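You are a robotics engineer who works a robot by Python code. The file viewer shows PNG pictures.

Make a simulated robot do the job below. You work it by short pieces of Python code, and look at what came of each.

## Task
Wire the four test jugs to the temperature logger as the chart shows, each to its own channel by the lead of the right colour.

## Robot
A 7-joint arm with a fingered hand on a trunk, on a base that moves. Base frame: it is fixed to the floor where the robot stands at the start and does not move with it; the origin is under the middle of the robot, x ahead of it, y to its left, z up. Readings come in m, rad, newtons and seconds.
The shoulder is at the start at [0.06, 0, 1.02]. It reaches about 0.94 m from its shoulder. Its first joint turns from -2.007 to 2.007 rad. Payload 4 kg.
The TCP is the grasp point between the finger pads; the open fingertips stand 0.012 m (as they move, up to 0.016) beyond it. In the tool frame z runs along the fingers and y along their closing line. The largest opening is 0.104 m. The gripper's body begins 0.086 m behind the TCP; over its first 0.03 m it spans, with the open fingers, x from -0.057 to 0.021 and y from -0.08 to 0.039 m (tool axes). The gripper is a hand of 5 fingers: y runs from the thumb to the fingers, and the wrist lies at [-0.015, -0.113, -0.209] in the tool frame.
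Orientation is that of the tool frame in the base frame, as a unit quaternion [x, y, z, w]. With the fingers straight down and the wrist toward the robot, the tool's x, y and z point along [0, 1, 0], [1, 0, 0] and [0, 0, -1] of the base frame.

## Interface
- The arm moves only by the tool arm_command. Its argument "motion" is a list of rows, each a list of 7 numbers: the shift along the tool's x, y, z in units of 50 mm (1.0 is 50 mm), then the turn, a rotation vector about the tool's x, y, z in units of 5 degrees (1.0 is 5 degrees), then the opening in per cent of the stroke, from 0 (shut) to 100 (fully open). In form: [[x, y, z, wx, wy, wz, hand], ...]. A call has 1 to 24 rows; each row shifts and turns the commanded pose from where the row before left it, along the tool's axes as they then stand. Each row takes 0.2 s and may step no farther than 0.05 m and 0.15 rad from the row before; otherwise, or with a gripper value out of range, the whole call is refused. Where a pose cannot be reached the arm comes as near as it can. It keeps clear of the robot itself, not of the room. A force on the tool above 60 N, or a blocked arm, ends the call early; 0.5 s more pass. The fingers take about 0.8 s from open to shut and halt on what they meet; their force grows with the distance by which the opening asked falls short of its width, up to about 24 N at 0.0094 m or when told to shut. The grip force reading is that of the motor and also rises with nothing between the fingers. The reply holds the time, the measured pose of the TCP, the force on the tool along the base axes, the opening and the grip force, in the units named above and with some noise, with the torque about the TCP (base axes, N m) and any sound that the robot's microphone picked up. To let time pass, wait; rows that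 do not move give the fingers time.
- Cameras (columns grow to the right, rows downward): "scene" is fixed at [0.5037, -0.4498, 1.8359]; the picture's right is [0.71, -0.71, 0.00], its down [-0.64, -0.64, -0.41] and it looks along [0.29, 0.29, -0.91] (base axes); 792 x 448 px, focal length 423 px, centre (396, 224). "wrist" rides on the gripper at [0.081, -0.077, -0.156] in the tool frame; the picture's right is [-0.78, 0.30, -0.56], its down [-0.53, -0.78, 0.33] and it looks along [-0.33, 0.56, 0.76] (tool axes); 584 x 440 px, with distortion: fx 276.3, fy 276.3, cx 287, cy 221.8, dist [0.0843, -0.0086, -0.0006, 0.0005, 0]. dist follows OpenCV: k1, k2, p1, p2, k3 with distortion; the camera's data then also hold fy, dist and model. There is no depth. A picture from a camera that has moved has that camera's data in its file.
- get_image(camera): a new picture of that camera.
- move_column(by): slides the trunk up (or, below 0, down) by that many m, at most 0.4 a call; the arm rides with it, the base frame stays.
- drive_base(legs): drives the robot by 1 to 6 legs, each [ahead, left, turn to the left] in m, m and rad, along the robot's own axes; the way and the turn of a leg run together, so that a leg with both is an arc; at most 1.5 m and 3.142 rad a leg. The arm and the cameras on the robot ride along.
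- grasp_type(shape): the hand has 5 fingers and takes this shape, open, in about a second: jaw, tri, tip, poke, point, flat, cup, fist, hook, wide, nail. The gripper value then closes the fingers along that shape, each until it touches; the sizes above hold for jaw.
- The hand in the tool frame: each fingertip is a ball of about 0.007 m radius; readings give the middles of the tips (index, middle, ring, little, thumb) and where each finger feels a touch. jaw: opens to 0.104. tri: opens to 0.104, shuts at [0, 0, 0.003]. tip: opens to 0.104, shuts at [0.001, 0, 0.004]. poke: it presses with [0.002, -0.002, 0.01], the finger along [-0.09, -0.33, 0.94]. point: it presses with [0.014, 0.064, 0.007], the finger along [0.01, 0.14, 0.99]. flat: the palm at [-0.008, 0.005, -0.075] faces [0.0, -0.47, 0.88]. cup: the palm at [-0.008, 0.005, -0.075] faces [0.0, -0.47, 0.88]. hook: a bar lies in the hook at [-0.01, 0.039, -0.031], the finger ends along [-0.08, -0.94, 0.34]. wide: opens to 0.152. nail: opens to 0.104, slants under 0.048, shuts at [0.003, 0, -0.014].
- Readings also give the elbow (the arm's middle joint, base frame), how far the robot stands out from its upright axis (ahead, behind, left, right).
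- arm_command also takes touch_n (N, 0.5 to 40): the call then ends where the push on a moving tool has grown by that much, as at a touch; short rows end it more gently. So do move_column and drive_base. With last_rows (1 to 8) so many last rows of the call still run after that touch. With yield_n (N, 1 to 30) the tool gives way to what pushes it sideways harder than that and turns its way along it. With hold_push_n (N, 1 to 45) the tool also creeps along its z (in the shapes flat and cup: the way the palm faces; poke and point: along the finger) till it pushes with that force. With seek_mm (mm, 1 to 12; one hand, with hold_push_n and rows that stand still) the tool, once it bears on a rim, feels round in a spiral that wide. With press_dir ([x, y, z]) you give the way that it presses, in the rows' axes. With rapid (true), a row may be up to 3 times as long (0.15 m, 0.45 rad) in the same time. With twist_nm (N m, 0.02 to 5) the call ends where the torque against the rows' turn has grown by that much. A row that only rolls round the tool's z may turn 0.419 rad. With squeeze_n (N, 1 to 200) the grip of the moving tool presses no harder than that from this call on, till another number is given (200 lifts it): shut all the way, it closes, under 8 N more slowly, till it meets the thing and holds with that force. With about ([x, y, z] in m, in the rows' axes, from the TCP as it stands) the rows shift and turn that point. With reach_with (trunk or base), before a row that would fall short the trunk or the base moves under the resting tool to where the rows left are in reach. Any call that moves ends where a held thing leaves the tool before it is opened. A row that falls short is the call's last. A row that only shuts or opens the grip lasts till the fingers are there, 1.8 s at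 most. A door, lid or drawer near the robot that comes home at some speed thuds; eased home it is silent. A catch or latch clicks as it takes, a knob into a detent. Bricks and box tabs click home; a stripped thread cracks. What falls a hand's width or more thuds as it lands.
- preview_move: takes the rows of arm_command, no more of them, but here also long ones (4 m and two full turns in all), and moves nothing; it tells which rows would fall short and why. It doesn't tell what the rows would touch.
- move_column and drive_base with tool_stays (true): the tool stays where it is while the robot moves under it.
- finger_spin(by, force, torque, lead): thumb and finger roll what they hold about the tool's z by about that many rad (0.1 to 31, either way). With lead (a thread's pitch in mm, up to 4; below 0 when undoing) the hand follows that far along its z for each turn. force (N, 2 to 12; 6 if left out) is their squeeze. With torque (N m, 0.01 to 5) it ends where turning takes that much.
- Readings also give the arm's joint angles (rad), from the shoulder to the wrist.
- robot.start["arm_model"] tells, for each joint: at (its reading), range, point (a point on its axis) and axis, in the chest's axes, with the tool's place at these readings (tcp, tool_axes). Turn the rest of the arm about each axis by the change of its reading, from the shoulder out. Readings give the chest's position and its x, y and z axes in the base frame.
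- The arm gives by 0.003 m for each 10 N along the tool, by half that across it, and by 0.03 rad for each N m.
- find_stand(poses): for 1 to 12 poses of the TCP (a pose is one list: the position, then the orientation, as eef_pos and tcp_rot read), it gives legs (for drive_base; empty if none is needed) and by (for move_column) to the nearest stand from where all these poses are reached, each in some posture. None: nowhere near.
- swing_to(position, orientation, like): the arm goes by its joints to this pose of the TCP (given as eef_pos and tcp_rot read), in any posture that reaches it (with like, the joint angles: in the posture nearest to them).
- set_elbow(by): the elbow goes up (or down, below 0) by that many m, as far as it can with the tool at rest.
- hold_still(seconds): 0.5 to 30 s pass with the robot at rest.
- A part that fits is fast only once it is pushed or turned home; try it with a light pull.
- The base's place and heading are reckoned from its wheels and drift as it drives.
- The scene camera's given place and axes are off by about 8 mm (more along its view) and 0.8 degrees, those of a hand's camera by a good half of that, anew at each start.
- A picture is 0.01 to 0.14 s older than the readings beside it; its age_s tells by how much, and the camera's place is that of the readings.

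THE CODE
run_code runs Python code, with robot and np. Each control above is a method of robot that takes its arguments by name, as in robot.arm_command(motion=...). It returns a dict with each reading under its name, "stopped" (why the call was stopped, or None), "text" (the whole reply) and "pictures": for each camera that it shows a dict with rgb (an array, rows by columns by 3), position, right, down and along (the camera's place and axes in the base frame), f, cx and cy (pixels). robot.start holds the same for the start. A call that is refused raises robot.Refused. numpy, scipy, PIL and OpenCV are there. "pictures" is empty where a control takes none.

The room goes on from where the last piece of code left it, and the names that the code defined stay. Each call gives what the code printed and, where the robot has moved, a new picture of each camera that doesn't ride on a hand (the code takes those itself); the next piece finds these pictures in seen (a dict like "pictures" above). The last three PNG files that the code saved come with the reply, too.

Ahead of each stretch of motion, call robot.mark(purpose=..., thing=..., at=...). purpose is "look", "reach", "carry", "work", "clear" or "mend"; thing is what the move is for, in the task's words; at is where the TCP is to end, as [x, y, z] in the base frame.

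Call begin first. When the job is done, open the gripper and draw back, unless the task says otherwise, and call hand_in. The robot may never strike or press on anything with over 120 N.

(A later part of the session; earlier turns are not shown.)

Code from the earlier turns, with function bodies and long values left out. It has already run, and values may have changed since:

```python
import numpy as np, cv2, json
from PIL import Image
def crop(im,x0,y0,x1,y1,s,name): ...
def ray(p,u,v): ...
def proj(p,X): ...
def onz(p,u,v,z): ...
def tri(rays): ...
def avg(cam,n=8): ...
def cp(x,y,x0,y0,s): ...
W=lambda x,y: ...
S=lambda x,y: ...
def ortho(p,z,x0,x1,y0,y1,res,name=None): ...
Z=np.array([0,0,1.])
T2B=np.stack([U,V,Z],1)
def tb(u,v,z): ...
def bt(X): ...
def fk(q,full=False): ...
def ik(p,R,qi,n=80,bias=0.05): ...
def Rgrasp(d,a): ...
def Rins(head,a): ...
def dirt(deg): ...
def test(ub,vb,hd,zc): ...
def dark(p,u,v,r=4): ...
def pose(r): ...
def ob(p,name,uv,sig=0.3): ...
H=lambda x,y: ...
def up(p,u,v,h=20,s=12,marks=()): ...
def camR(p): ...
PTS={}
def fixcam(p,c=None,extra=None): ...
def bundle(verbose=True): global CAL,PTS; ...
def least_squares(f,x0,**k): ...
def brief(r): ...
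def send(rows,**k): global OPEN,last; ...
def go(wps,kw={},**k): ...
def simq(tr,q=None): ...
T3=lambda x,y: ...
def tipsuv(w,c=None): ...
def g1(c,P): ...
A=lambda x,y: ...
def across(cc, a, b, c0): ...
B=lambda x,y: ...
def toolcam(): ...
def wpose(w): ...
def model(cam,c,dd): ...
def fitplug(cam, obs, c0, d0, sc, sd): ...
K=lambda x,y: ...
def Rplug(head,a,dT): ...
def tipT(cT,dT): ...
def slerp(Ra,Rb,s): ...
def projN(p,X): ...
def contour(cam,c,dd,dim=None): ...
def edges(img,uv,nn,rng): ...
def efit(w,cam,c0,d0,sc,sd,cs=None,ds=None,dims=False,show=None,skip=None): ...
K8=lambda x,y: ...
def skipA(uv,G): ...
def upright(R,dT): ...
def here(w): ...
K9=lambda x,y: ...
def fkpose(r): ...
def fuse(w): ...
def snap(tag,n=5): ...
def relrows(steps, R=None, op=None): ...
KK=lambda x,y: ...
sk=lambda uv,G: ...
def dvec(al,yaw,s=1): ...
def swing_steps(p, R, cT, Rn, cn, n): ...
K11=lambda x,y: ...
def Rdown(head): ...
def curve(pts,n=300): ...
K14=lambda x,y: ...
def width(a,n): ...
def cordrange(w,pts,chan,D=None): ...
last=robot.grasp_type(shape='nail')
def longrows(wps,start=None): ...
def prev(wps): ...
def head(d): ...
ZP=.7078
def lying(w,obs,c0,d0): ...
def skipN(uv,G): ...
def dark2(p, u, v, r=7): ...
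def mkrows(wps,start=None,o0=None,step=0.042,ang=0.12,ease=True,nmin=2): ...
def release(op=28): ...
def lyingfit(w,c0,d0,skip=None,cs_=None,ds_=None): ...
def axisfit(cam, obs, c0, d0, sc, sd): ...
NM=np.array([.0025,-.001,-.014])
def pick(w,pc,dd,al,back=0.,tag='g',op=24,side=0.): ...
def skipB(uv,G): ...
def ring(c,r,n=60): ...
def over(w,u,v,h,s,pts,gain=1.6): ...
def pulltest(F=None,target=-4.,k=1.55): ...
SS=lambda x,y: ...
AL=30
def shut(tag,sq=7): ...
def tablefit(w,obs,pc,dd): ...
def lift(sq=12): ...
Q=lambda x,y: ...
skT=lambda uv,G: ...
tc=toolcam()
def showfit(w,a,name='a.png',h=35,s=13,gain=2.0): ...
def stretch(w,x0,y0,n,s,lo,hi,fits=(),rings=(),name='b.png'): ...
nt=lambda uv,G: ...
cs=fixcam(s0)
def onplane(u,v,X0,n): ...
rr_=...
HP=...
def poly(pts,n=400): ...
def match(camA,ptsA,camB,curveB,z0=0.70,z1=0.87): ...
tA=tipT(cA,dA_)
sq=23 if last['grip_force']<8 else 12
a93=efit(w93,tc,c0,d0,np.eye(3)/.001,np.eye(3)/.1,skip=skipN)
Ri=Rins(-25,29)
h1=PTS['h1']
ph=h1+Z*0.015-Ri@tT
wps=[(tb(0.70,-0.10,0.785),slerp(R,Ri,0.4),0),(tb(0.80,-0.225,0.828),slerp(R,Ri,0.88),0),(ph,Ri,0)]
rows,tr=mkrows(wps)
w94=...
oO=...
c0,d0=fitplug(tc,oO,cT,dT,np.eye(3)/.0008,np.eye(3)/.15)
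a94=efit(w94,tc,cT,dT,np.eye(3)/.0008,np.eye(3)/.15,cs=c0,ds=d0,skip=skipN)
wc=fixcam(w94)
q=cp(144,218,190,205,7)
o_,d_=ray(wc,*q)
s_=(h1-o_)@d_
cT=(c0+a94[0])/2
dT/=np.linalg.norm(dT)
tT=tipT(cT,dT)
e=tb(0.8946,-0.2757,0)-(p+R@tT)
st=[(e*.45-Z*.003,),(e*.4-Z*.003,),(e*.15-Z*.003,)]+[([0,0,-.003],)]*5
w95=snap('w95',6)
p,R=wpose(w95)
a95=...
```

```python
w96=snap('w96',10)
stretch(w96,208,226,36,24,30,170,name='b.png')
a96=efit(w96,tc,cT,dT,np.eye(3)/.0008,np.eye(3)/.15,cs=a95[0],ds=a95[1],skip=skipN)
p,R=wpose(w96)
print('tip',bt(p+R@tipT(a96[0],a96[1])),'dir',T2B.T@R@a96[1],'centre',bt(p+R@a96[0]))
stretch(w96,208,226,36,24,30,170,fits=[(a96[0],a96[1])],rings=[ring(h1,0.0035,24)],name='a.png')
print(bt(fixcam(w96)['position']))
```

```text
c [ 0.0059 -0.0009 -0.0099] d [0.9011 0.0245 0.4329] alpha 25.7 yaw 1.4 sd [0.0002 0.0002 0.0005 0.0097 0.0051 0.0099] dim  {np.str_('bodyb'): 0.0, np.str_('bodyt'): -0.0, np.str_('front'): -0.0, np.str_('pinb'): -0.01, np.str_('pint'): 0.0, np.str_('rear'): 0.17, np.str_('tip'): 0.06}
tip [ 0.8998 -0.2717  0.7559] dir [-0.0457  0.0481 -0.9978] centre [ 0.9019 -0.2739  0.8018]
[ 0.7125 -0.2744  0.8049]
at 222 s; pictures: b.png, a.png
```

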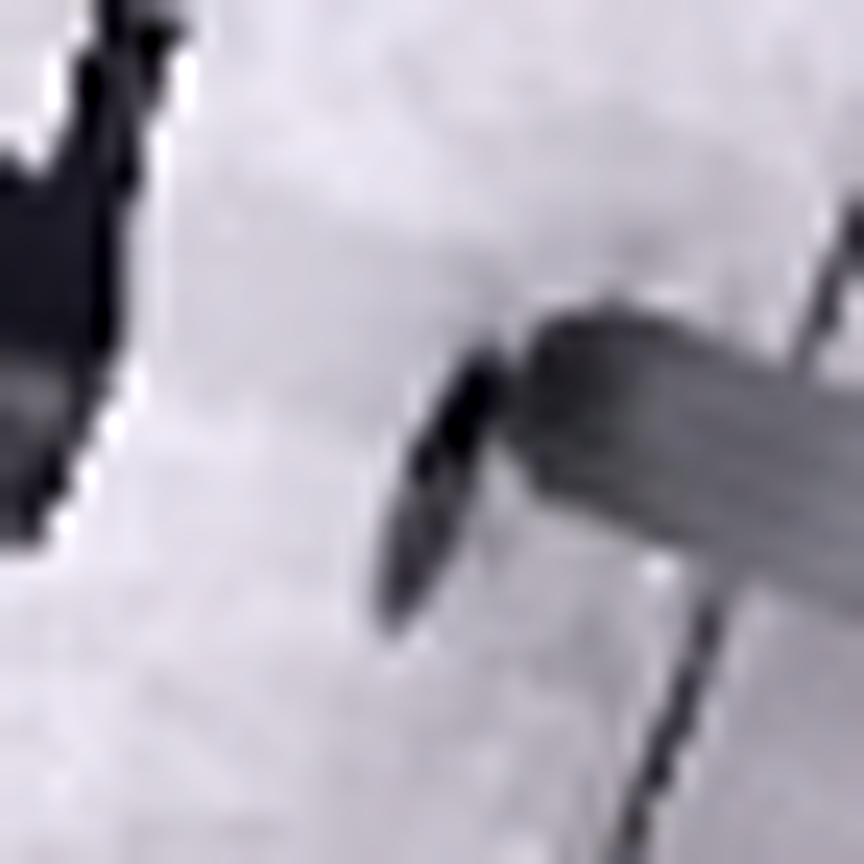

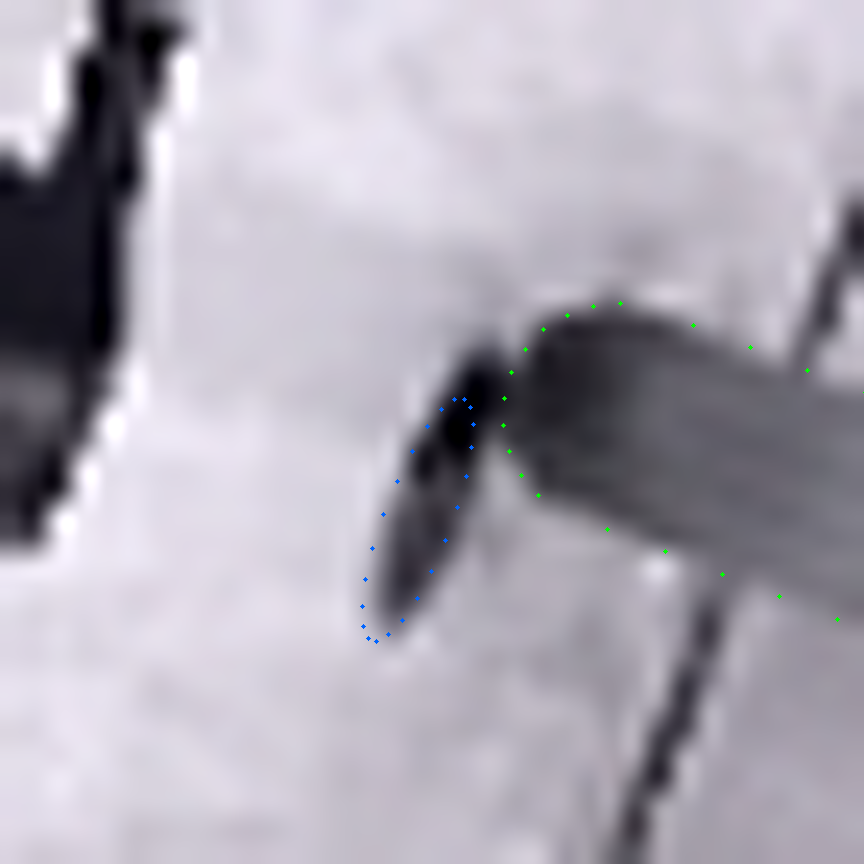

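```python
cT,dT=a96[0],a96[1]
e=T2B@np.array([-0.0048,-0.0036,0])
robot.mark(purpose='mend',thing='orange plug into channel 1',at=list(map(float,p+e+Z*0.003)))
r=send(relrows([(Z*.003,),(e*.6+Z*.0005,),(e*.4,),([0,0,0],)],R))
w97=snap('w97',10)
p,R=wpose(w97)
a97=efit(w97,tc,cT,dT,np.eye(3)/.0006,np.eye(3)/.05,skip=skipN)
print('tip',bt(p+R@tipT(a97[0],a97[1])),'dir',T2B.T@R@a97[1],'centre',bt(p+R@a97[0]))
stretch(w97,208,226,36,24,30,170,fits=[(a97[0],a97[1])],rings=[ring(h1,0.0035,24)],name='b.png')
showfit(w97,a97,h=55,s=8,gain=1.2)
```

```text
t 222.5 stop None | tcp [0.9458 0.0645 0.8046] table [ 0.9051 -0.2819  0.8046] F [0.3, 0.3, 0.6] T [0.02, 0.01, -0.01] gap 0.0066 grip 10.3 q [-0.218, 1.443, -0.103, 1.559, -0.103, -1.04, -1.122]
    touch: [[0.0034, 0.0049, -0.0122], -, -, -, [0.0036, -0.0076, -0.0143]]
    joints allow a turn about the tool's z of: [2.443, -4.189]
    tips [0.0042, 0.0091, -0.0121] [0.0034, -0.0144, -0.0147]
  c [ 0.0064 -0.0014 -0.0101] d [ 0.903  -0.0154  0.4293] alpha 25.4 yaw -0.9 sd [0.0002 0.0002 0.0004 0.0098 0.0046 0.0089] dim  {np.str_('bodyb'): -0.1, np.str_('bodyt'): -0.09, np.str_('front'): -0.0, np.str_('pinb'): -0.01, np.str_('pint'): 0.01, np.str_('rear'): -0.39, np.str_('tip'): -0.1}
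tip [ 0.8923 -0.2779  0.7583] dir [-0.0658  0.0116 -0.9978] centre [ 0.8953 -0.2785  0.8042]
at 222 s; pictures: scene, b.png, a.png
```

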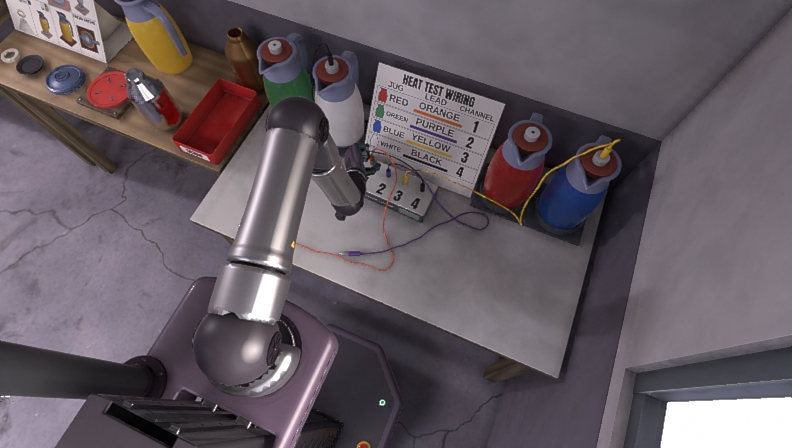

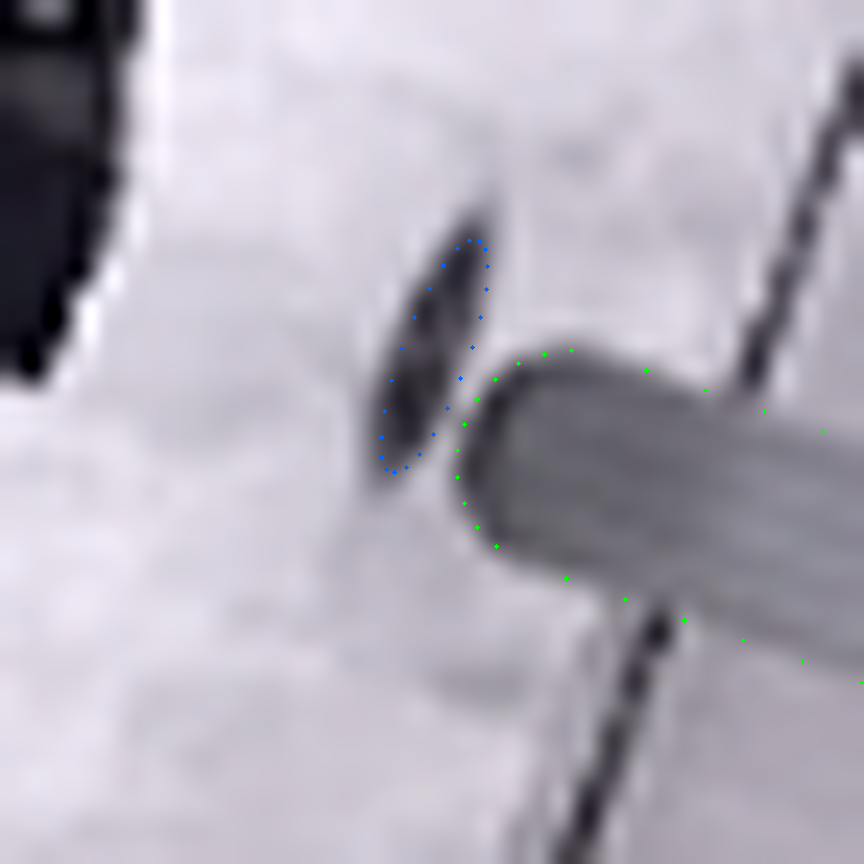

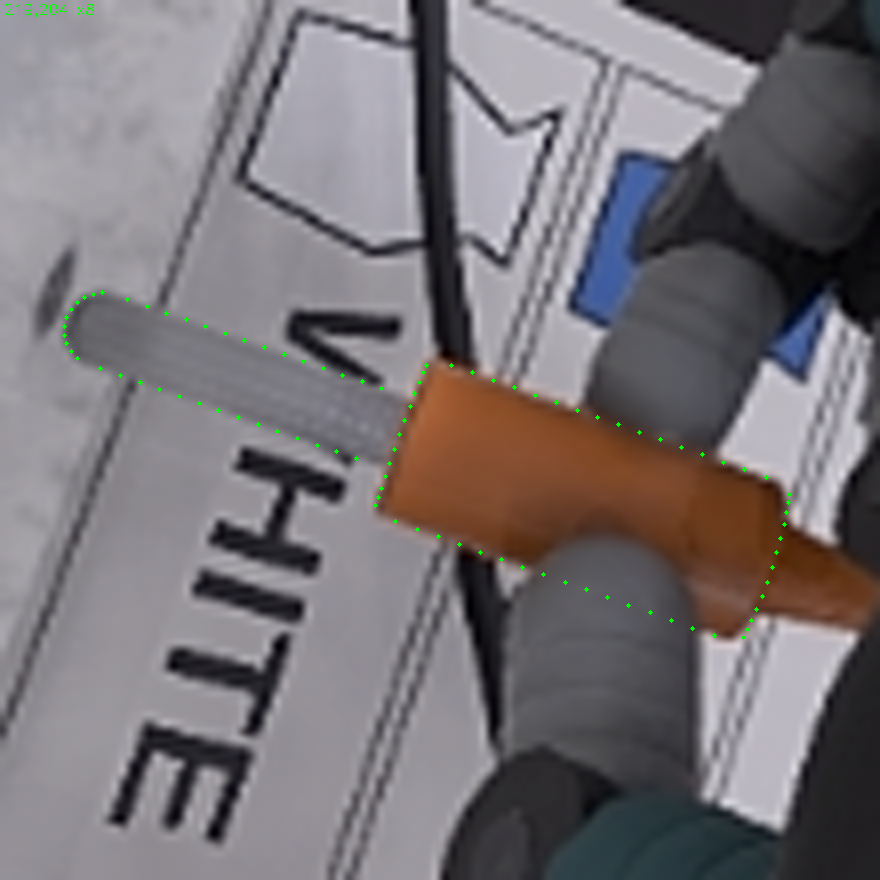

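```python
cT,dT=a97[0],a97[1]
e=T2B@np.array([0.002,0.0017,0])
robot.mark(purpose='work',thing='orange plug into channel 1',at=list(map(float,h1+Z*0.016-R@cT)))
st=[(e,),([0,0,-.001],)]+[([0,0,-.0025],)]*5
r=send(relrows(st,R),touch_n=2.5)
w98=snap('w98',6)
p,R=wpose(w98)
a98=efit(w98,tc,cT,dT,np.eye(3)/.0006,np.eye(3)/.05,skip=lambda uv,G:skipN(uv,G)|np.array([g=='tip' for g in G])|(uv[:,0]<246))
print('tip',bt(p+R@tipT(a98[0],a98[1])),'dir',T2B.T@R@a98[1],'centre',bt(p+R@a98[0]))
showfit(w98,a98,h=55,s=8,gain=1.2)
```

```text
t 224.7 stop stopped in row 7: the force on the tool changed by as much as was asked; the commanded pose now lies on the row's line, as far along as the tool got | tcp [0.9494 0.0698 0.792 ] table [ 0.9104 -0.2783  0.792 ] F [-0.2, 1.4, 0.8] T [0.14, -0.01, -0.01] gap 0.0067 grip 13.4 q [-0.222, 1.477, -0.099, 1.518, -0.094, -1.037, -1.122]
    touch: [[0.0108, 0.0058, -0.0084], -, -, -, [0.0037, -0.0082, -0.0141]]
    joints allow a turn about the tool's z of: [2.094, -4.014]
    stopped in row 7: the force on the tool changed by as much as was asked; the commanded pose now lies on the row's line, as far along as the tool got
    tips [0.0092, 0.0104, -0.0132] [0.0043, -0.0131, -0.0144]
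  c [ 0.006  -0.001  -0.0108] d [ 0.9126 -0.07    0.4029] alpha 23.8 yaw -4.0 sd [0.0003 0.0002 0.0004 0.0131 0.0107 0.0205] dim  {np.str_('bodyb'): 0.14, np.str_('bodyt'): -0.13, np.str_('front'): 0.01, np.str_('pinb'): -0.22, np.str_('pint'): 0.02, np.str_('rear'): -0.01}
tip [ 0.8935 -0.2751  0.7475] dir [-0.112  -0.0231 -0.9934] centre [ 0.8987 -0.2741  0.7932]
at 225 s; pictures: scene, a.png
```

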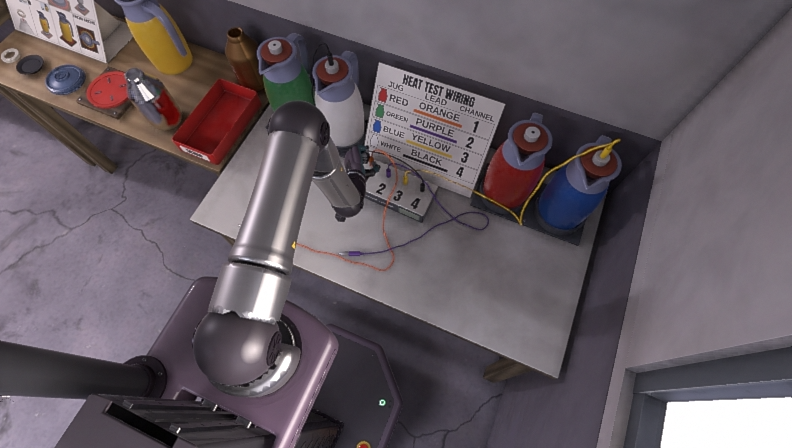

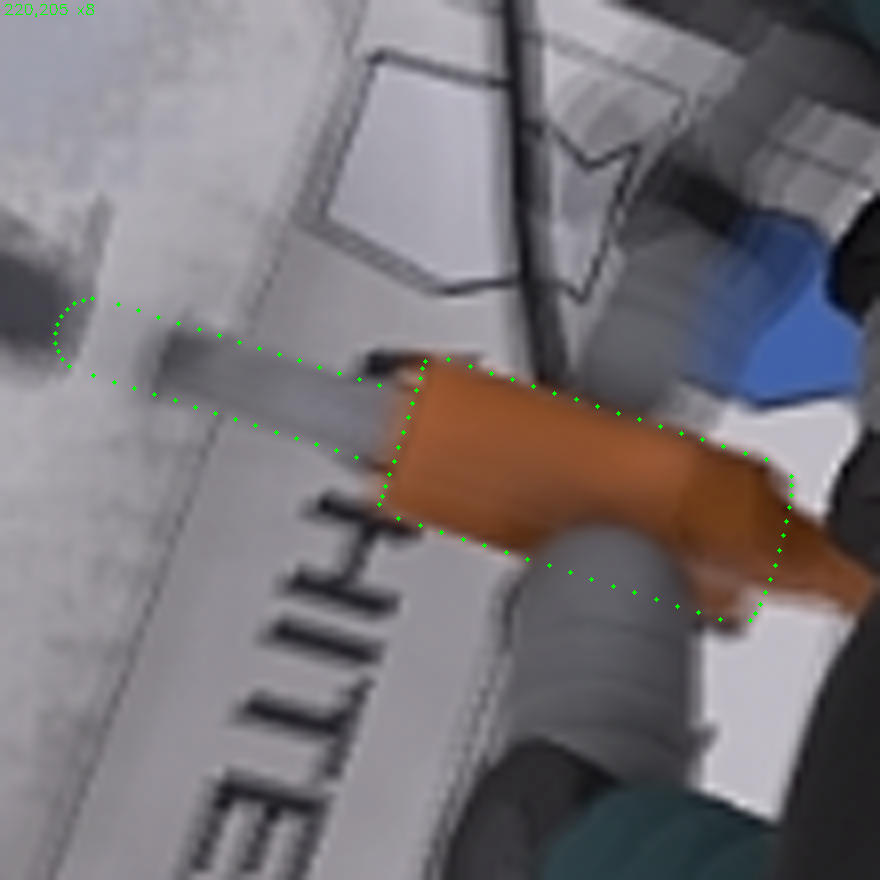

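```python
w99=snap('w99',4)
Image.fromarray(w99['rgb']).resize((1168,880),Image.LANCZOS).save('b.png')
crop(w99['rgb'],215,190,365,320,7,'a.png')
print(w99['r']['text'] if 'r' in w99 else '')
rr_=robot.get_image(camera='wrist'); print(rr_['text'])
```

```text
Traceback (most recent call last):
  File "code154", line 4, in <module>
    print(w99['r']['text'] if 'r' in w99 else '')
          ~~~~~~~~^^^^^^^^
KeyError: 'text'
at 225 s; pictures: b.png, a.png
```

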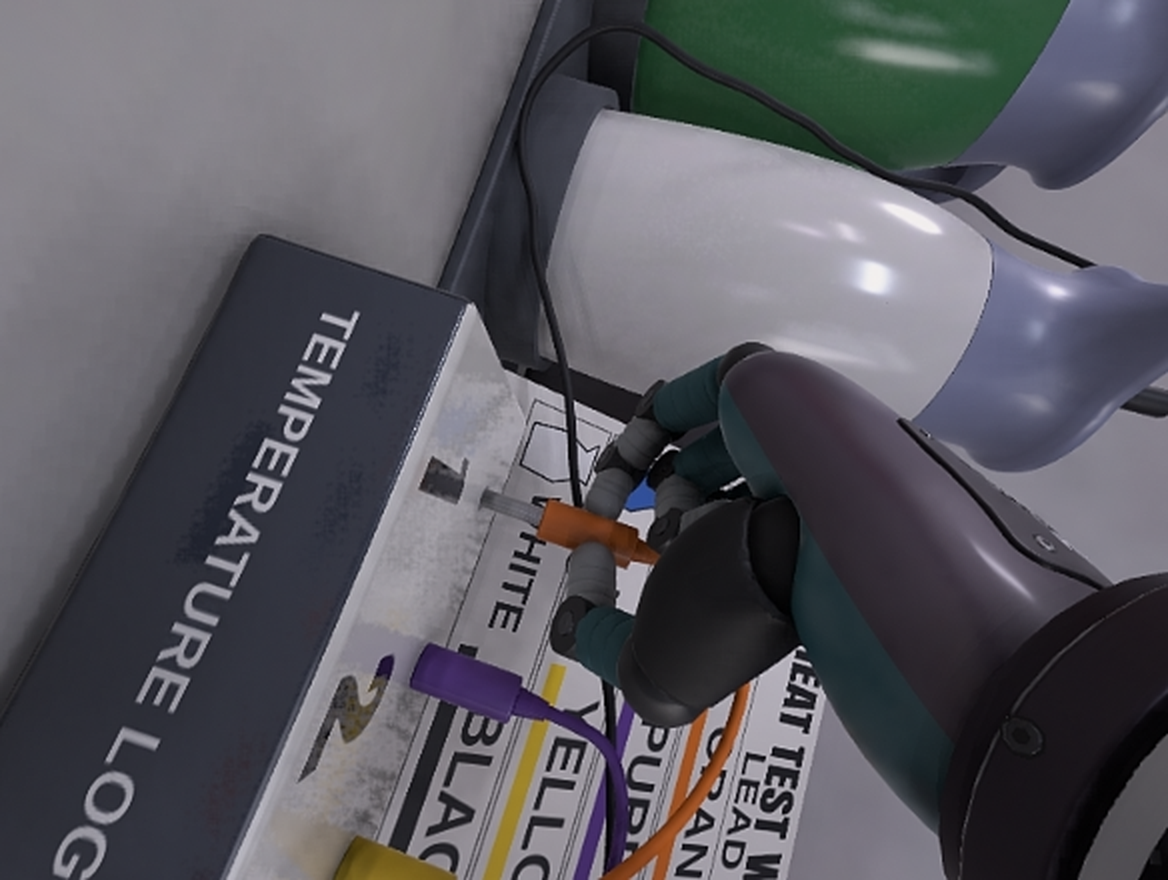

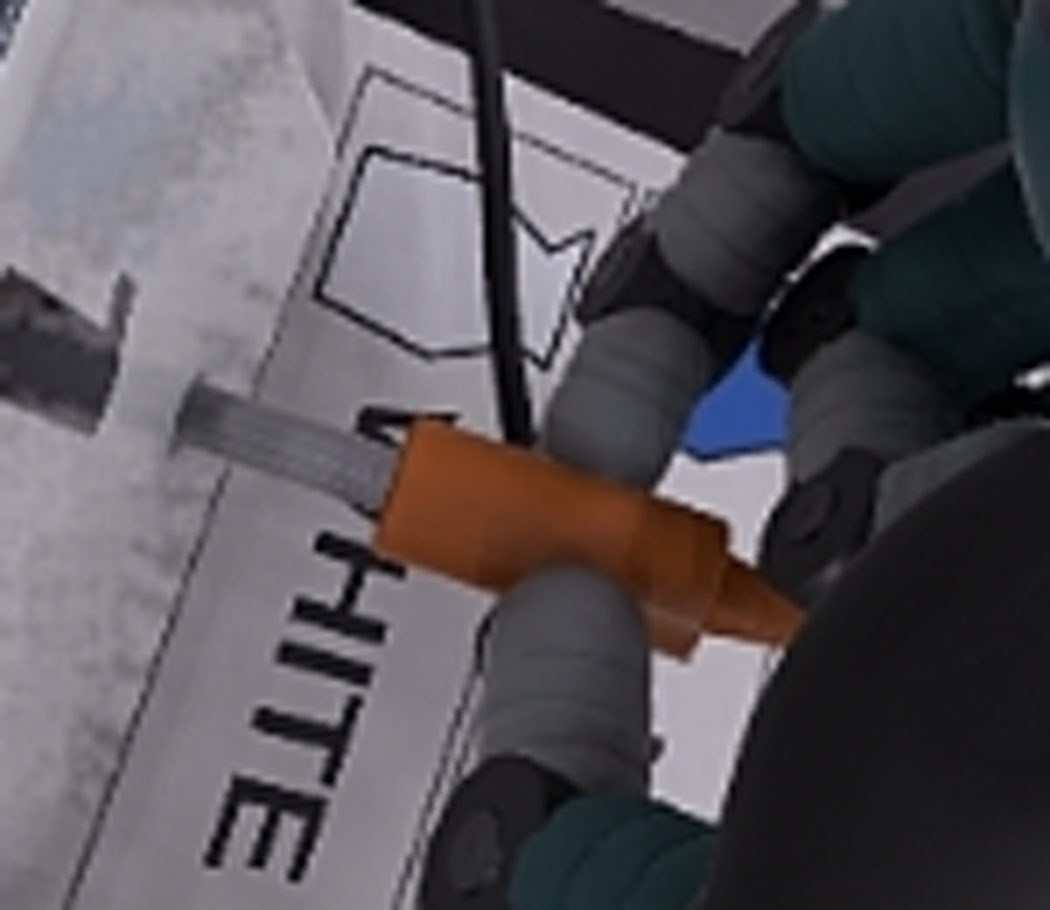

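```python
print({k:v for k,v in w99['r'].items() if k in ('eef_pos','contact_force','torque','grip_force','fingertips','clock')})
p,R=wpose(w99); print(bt(p))
oO={'ft':cp(418,415,215,190,7),'fb':cp(372,552,215,190,7),'rt':cp(730,522,215,190,7),'rb':cp(690,660,215,190,7)}
c0,d0=fitplug(tc,oO,cT,dT,np.eye(3)/.0008,np.eye(3)/.1)
a99=efit(w99,tc,cT,dT,np.eye(3)/.0008,np.eye(3)/.08,cs=c0,ds=d0,skip=lambda uv,G:skipN(uv,G)|np.array([g=='tip' for g in G])|(uv[:,0]<246))
for c_,d_ in ((c0,d0),(a99[0],a99[1])): print('tip',bt(p+R@tipT(c_,d_)),'dir',T2B.T@R@d_,'cen',bt(p+R@c_))
wc=fixcam(w99); q=cp(188,412,215,190,7); o_,d_=ray(wc,*q); s_=(h1-o_)@d_; print('hole by ray',bt(o_+s_*d_))
showfit(w99,a99,h=55,s=8,gain=1.2)
```

```text
{'clock': 224.7, 'eef_pos': [0.9494, 0.0698, 0.792], 'contact_force': [-0.2, 1.4, 0.8], 'torque': [0.14, -0.01, -0.01], 'grip_force': 13.4, 'fingertips': [[0.0092, 0.0104, -0.0132], [-0.0086, -0.0017, -0.0589], [-0.0252, -0.0034, -0.0647], [-0.0376, -0.0056, -0.0711], [0.0043, -0.0131, -0.0144]]}
[ 0.9101 -0.2784  0.7932]
  res px [-0.1 -0.  -0.2  0.   0.2 -0.1 -0.2  0.1]
  c [ 0.0054 -0.0009 -0.0105] d [ 0.9068 -0.0377  0.4199] alpha 24.8 yaw -2.2 sd [0.0003 0.0003 0.0005 0.0146 0.013  0.0248] dim  {np.str_('bodyb'): -0.02, np.str_('bodyt'): 0.01, np.str_('front'): 0.03, np.str_('pinb'): 0.05, np.str_('pint'): -0.0, np.str_('rear'): 0.11}
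tip [ 0.8965 -0.2743  0.748 ] dir [-0.052  -0.0009 -0.9986] cen [ 0.8989 -0.2743  0.7939]
tip [ 0.8952 -0.2742  0.7478] dir [-0.0822 -0.0015 -0.9966] cen [ 0.899  -0.2742  0.7936]
hole by ray [ 0.8952 -0.2741  0.7573]
at 225 s; pictures: a.png
```

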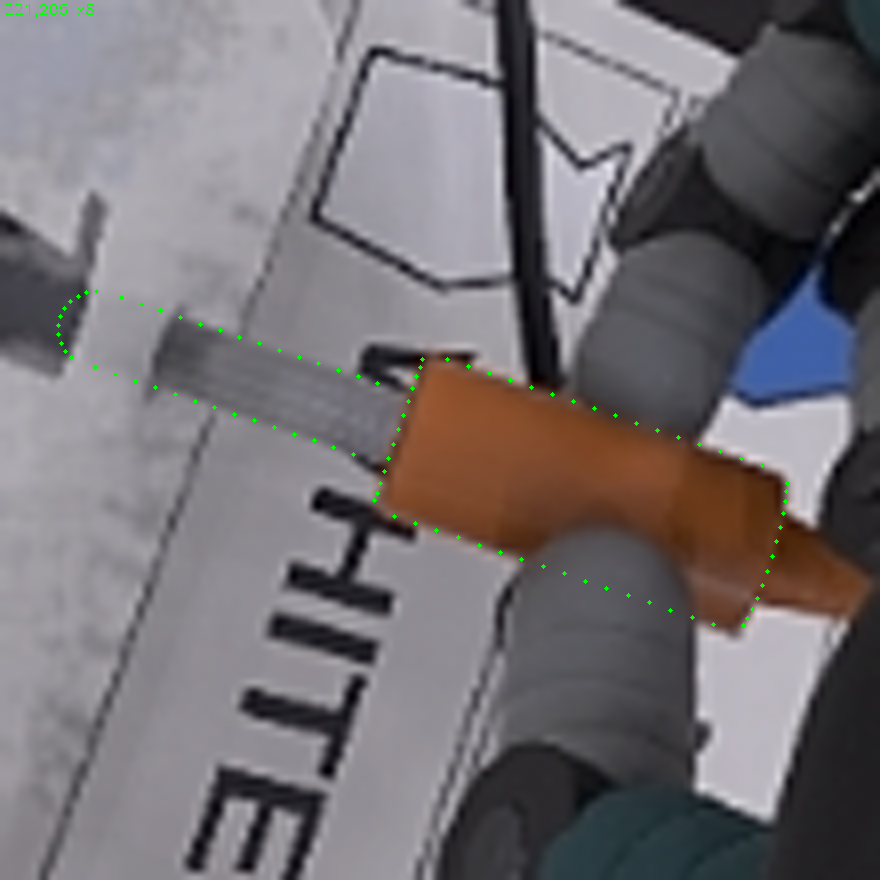

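```python
e=T2B@np.array([-0.0034,-0.0007,0])
st=[(e*.6-Z*.002,),(e*.4-Z*.003,)]+[([0,0,-.004],)]*5+[([0,0,-.002],)]*4+[([0,0,0],)]*2
r=send(relrows(st,R),touch_n=23,squeeze_n=19)
w100=snap('w100',4)
Image.fromarray(w100['rgb']).resize((1168,880),Image.LANCZOS).save('b.png')
```

```text
t 227.7 stop None | tcp [0.9463 0.0662 0.7685] table [ 0.9062 -0.2805  0.7685] F [-2.0, -1.9, 17.2] T [0.02, 0.15, -0.02] gap 0.0076 grip 18.9 q [-0.22, 1.553, -0.099, 1.456, -0.087, -1.051, -1.124]
    mean force: [-1.9, -1.71, 17.22]
    touch: [[0.0046, 0.0044, -0.0122], -, -, -, [0.0018, -0.0076, -0.0141]]
    joints allow a turn about the tool's z of: [1.571, -3.665]
    heard: snap
    tips [0.003, 0.0086, -0.0137] [0.0018, -0.013, -0.016]
at 228 s; pictures: scene, b.png
```

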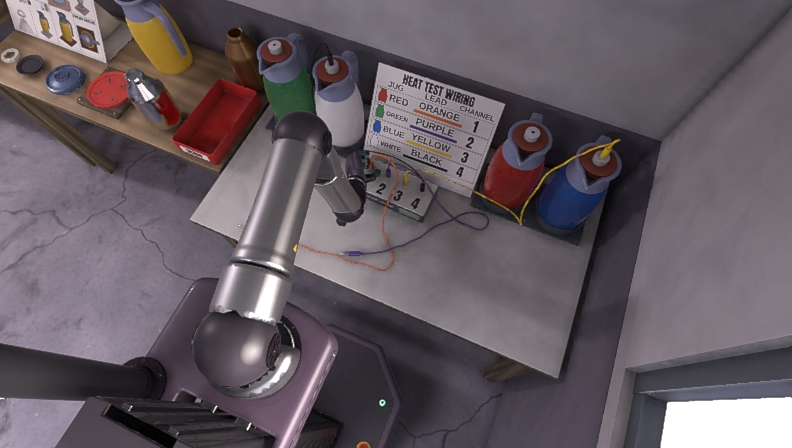

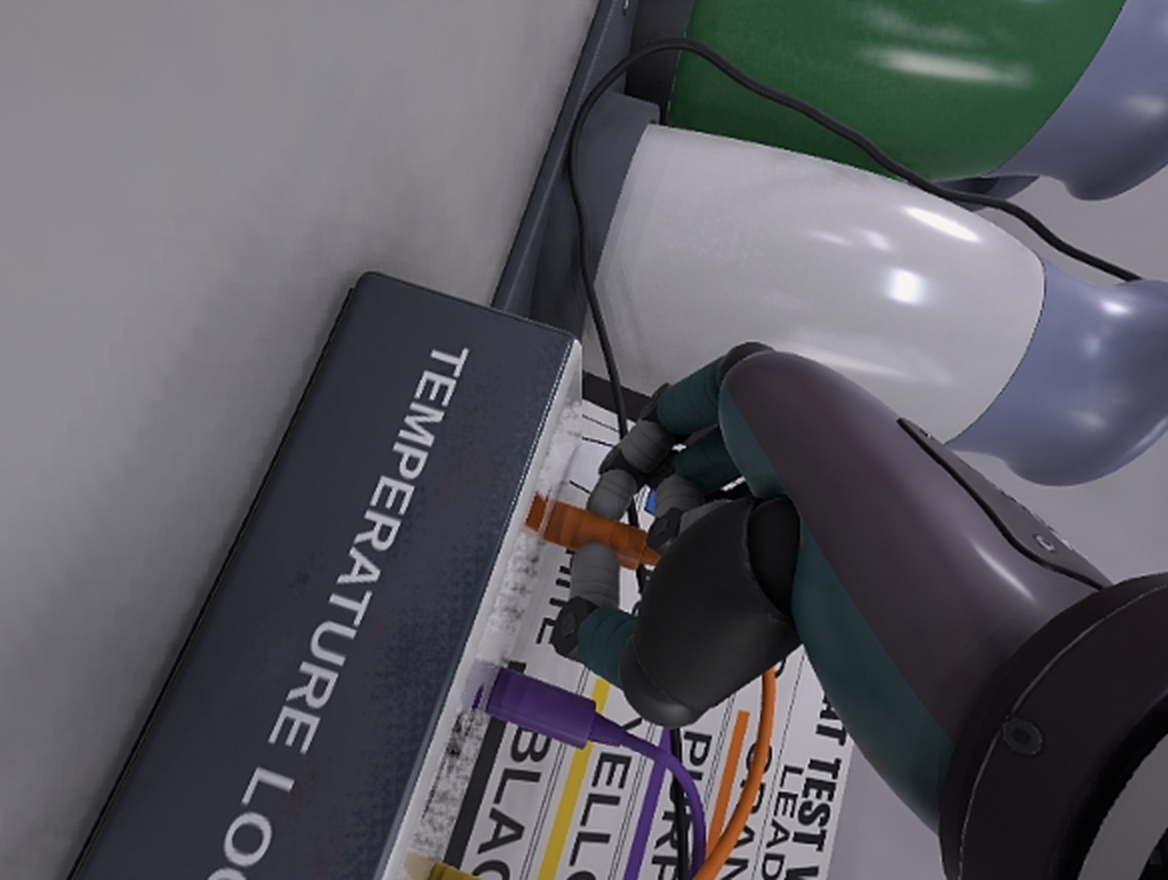

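```python
r=pulltest(F=17.2,target=-4.0,k=1.62)
w101=snap('w101',4)
crop(w101['rgb'],220,220,360,400,6,'a.png')
```

```text
t 228.8 stop None | tcp [0.9453 0.0664 0.7713] table [ 0.9053 -0.2799  0.7713] F [2.1, 2.7, -5.5] T [-0.04, -0.04, -0.01] gap 0.0063 grip 19.3 q [-0.223, 1.534, -0.103, 1.482, -0.087, -1.051, -1.126]
    mean force: [1.54, 2.25, -4.42]
    touch: [[0.0041, 0.0052, -0.0113], -, -, -, [0.0024, -0.0083, -0.0138]]
    joints allow a turn about the tool's z of: [1.745, -3.84]
    tips [0.0025, 0.0097, -0.0128] [0.0039, -0.0127, -0.0153]
at 229 s; pictures: scene, a.png
```

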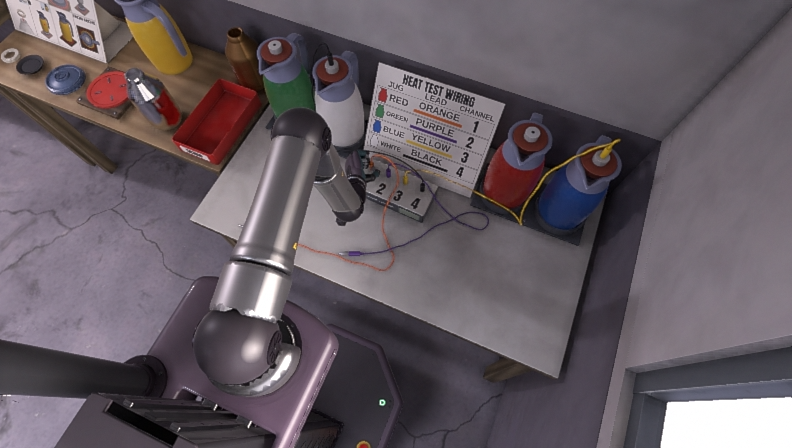

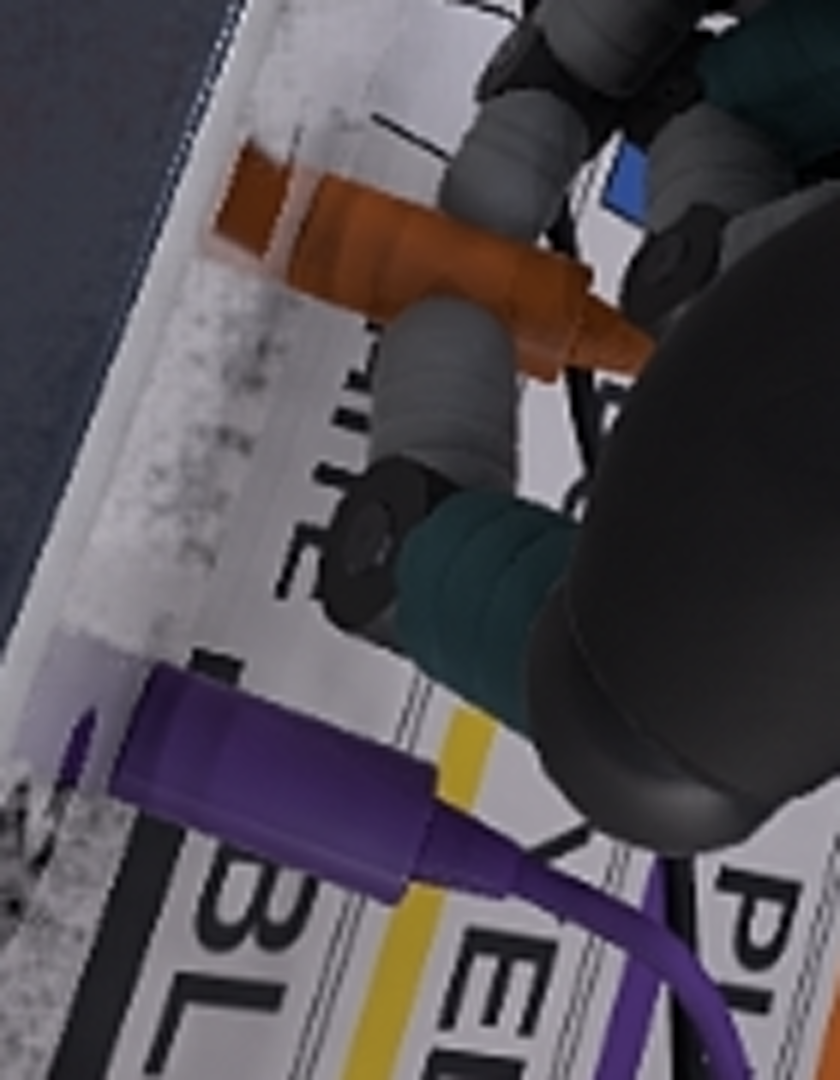

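```python
p,R=pose(last)
pe=p-dirt(-20)*0.085+Z*0.04
robot.mark(purpose='clear',thing='orange plug in channel 1',at=list(map(float,pe)))
release()
p,R=pose(last)
wps=[(p-dirt(-25)*0.03+Z*0.012,R,28),(pe,R,26)]
if prev(wps):
    r=go(wps)
w102=snap('w102')
Image.fromarray(w102['rgb']).resize((1168,880),Image.LANCZOS).save('a.png')
s4=avg('scene',8)
crop(s4['rgb'],300,130,520,290,5,'b.png')
```

```text
t 231.1 stop None | tcp [0.945  0.0666 0.7714] table [ 0.9051 -0.2796  0.7714] F [0.0, 0.6, 0.5] T [0.01, -0.01, -0.01] gap 0.0292 grip 0.0 q [-0.223, 1.536, -0.103, 1.478, -0.087, -1.051, -1.126]
    mean force: [0.2, 0.33, -0.47]
    joints allow a turn about the tool's z of: [1.745, -3.84]
    tips [0.0013, 0.0222, -0.0147] [0.0024, -0.023, -0.0146]
every row is in reach
t 232.2 stop None | tcp [0.8608 0.0637 0.8126] table [ 0.8256 -0.2519  0.8126] F [-0.5, 0.0, -0.1] T [-0.01, -0.04, 0.0] gap 0.0279 grip 0.1 q [-0.312, 1.408, -0.056, 1.798, 0.023, -1.234, -1.187]
    joints allow a turn about the tool's z of: [4.189, -4.189]
    tips [0.0019, 0.0217, -0.0136] [0.0036, -0.0216, -0.0149]
    rows 3 miss mm [ 0.4814 -0.9199  1.3   ] deg 0.0
at 232 s; pictures: scene, a.png, b.png
```

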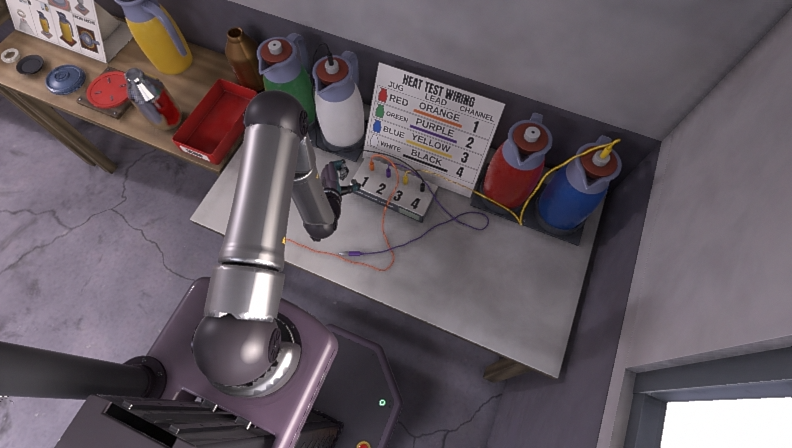

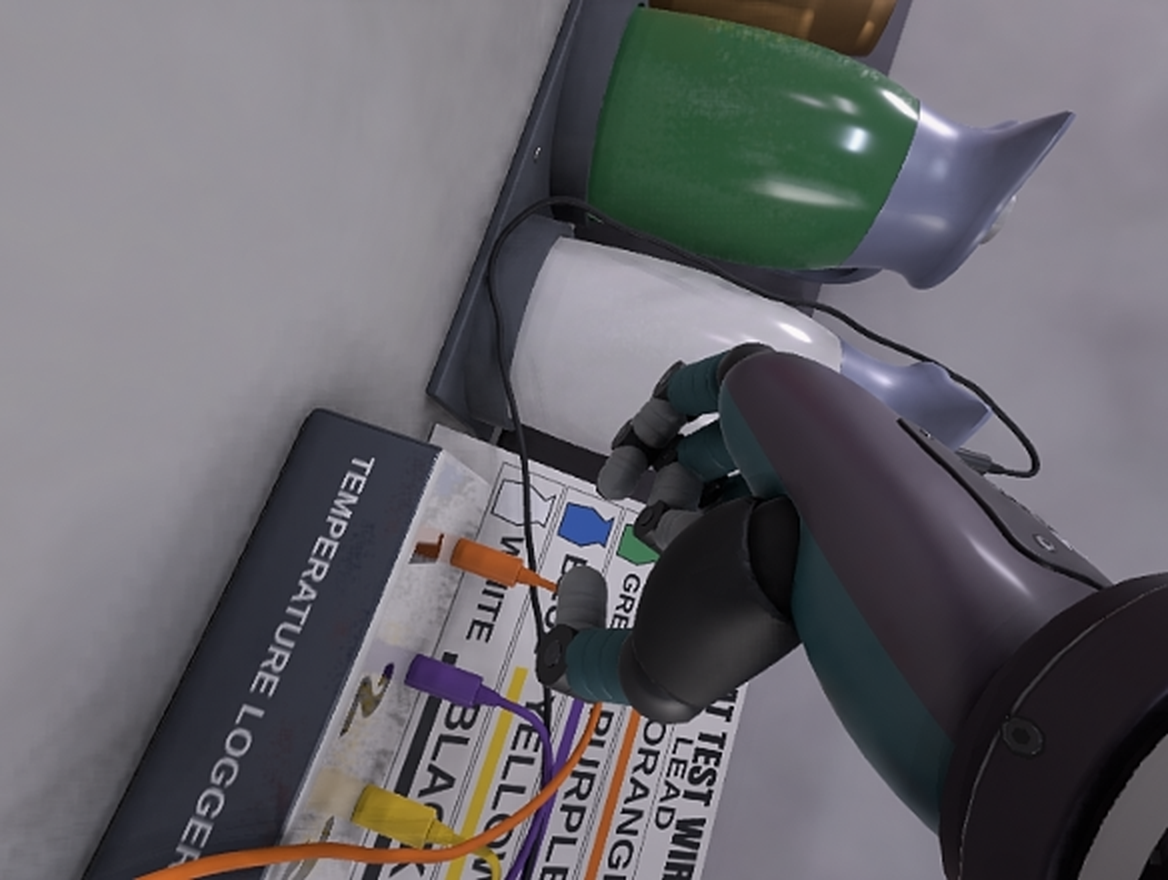

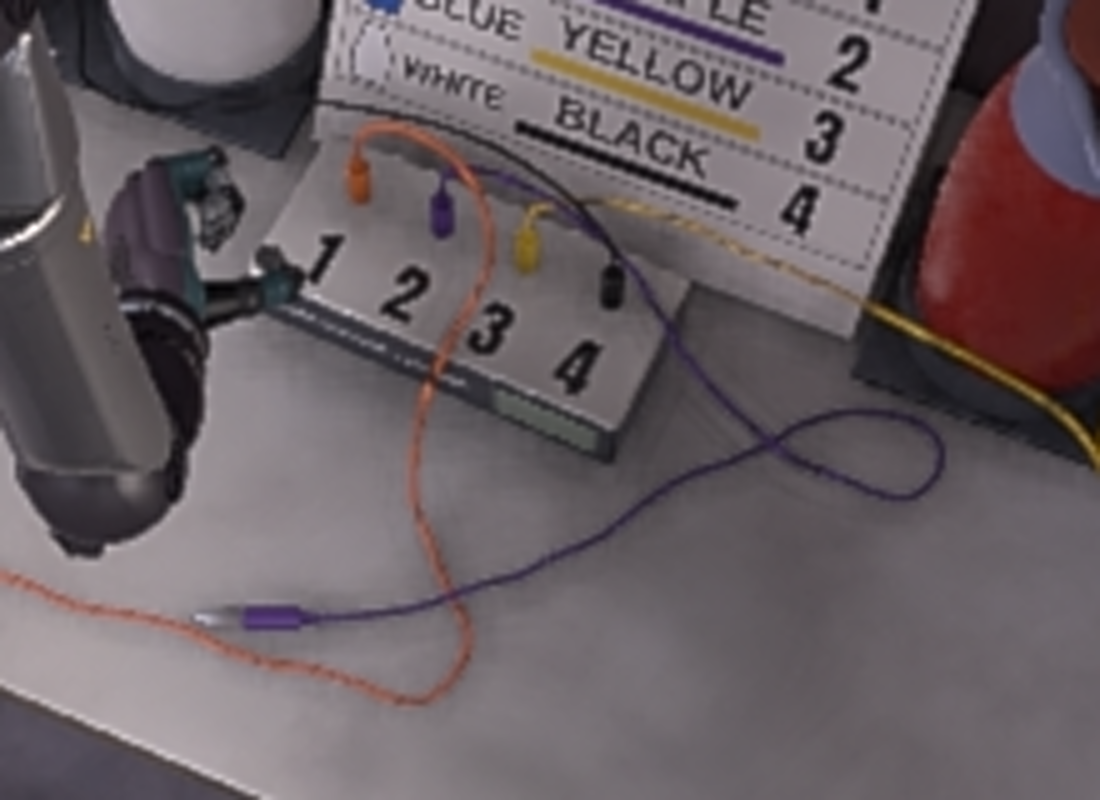

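```python
f_=onz(cs,*cp(246,617,300,130,5),ZP); r_=onz(cs,*cp(301,618,300,130,5),ZP); t_=onz(cs,*cp(193,619,300,130,5),ZP)
pP=(f_+r_)/2; dP=(t_-r_)/np.linalg.norm(t_-r_); print(bt(pP),head(dP))
Rg=Rgrasp(dP,AL); pg=pP-Rg@NM
p,R=pose(last)
wps=[(tb(0.72,-0.275,0.80),slerp(R,Rg,0.5),22),(pg+Z*0.03,Rg,21)]
print(prev(wps+[(pg,Rg,21)]))
rows,tr=mkrows(wps); print(len(rows))
hg=PTS['green']
for hd in (-25,-10,5,20,35):
    Ri=Rins(hd,26)
    w2=[(pg,Rg,24),(pg+Z*.03,Rg,0),(tb(0.68,-0.30,0.95),slerp(Rg,Ri,.4),0),(tb(0.80,-0.12,1.08),slerp(Rg,Ri,.85),0),(hg+T2B@np.array([-0.08,-0.03,0.03])-Ri@tA,Ri,0),(hg+Z*.012-Ri@tA,Ri,0),(hg-Z*.042-Ri@tA,Ri,0)]
    print(hd,prev(wps+w2))
    pe=hg-Z*.034-Ri@tA
    print('   ',{k_:bt(pe+Ri@np.array(v_[0])).round(3) for k_,v_ in HP.items() if k_ in('pip','cam','wrist')},bt(pe+Ri@np.array([0,-0.045,-0.03])).round(3))
```

```text
[ 0.6467 -0.3346  0.7078] 114.08215513576322
every row is in reach
True
15
every row is in reach
-25 True
    {'pip': array([0.998, 0.104, 1.03 ]), 'cam': array([0.822, 0.05 , 1.014]), 'wrist': array([0.802, 0.02 , 1.123])} [0.97  0.016 1.031]
every row is in reach
-10 True
    {'pip': array([0.984, 0.101, 1.03 ]), 'cam': array([0.827, 0.002, 1.014]), 'wrist': array([ 0.816, -0.032,  1.123])} [0.979 0.008 1.031]
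every row is in reach
5 True
    {'pip': array([0.971, 0.093, 1.03 ]), 'cam': array([ 0.845, -0.042,  1.014]), 'wrist': array([ 0.843, -0.079,  1.123])} [0.99  0.003 1.031]
every row is in reach
20 True
    {'pip': array([0.96 , 0.083, 1.03 ]), 'cam': array([ 0.874, -0.081,  1.014]), 'wrist': array([ 0.881, -0.116,  1.123])} [1.002 0.    1.031]
every row is in reach
35 True
    {'pip': array([0.952, 0.07 , 1.03 ]), 'cam': array([ 0.911, -0.11 ,  1.014]), 'wrist': array([ 0.927, -0.143,  1.123])} [1.015 0.001 1.031]
at 232 s; pictures: scene
```

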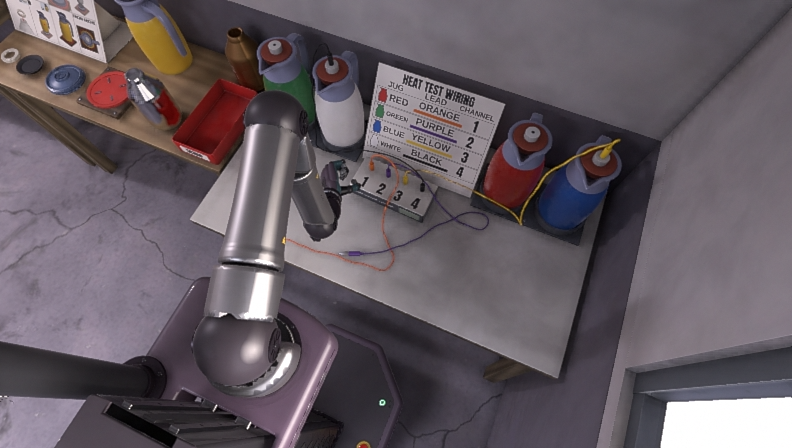

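```python
robot.mark(purpose='reach',thing='other plug of the purple lead',at=list(map(float,pg)))
r=go(wps)
w103=snap('w103')
Image.fromarray(w103['rgb']).resize((1168,880),Image.LANCZOS).save('a.png')
crop(w103['rgb'],220,230,340,330,8,'b.png')
```

```text
t 236.4 stop None | tcp [ 0.7211 -0.0752  0.723 ] table [ 0.6451 -0.3309  0.723 ] F [0.7, 0.4, -0.3] T [0.0, -0.02, 0.02] gap 0.0227 grip 0.0 q [0.698, 1.536, 0.257, 1.766, -1.466, -0.553, 0.511]
    joints allow a turn about the tool's z of: [4.363, -5.061]
    tips [0.0036, 0.0187, -0.0132] [0.0014, -0.0197, -0.015]
    rows 15 miss mm [-0.1389 -1.2039 -1.4256] deg 0.26
at 236 s; pictures: scene, a.png, b.png
```

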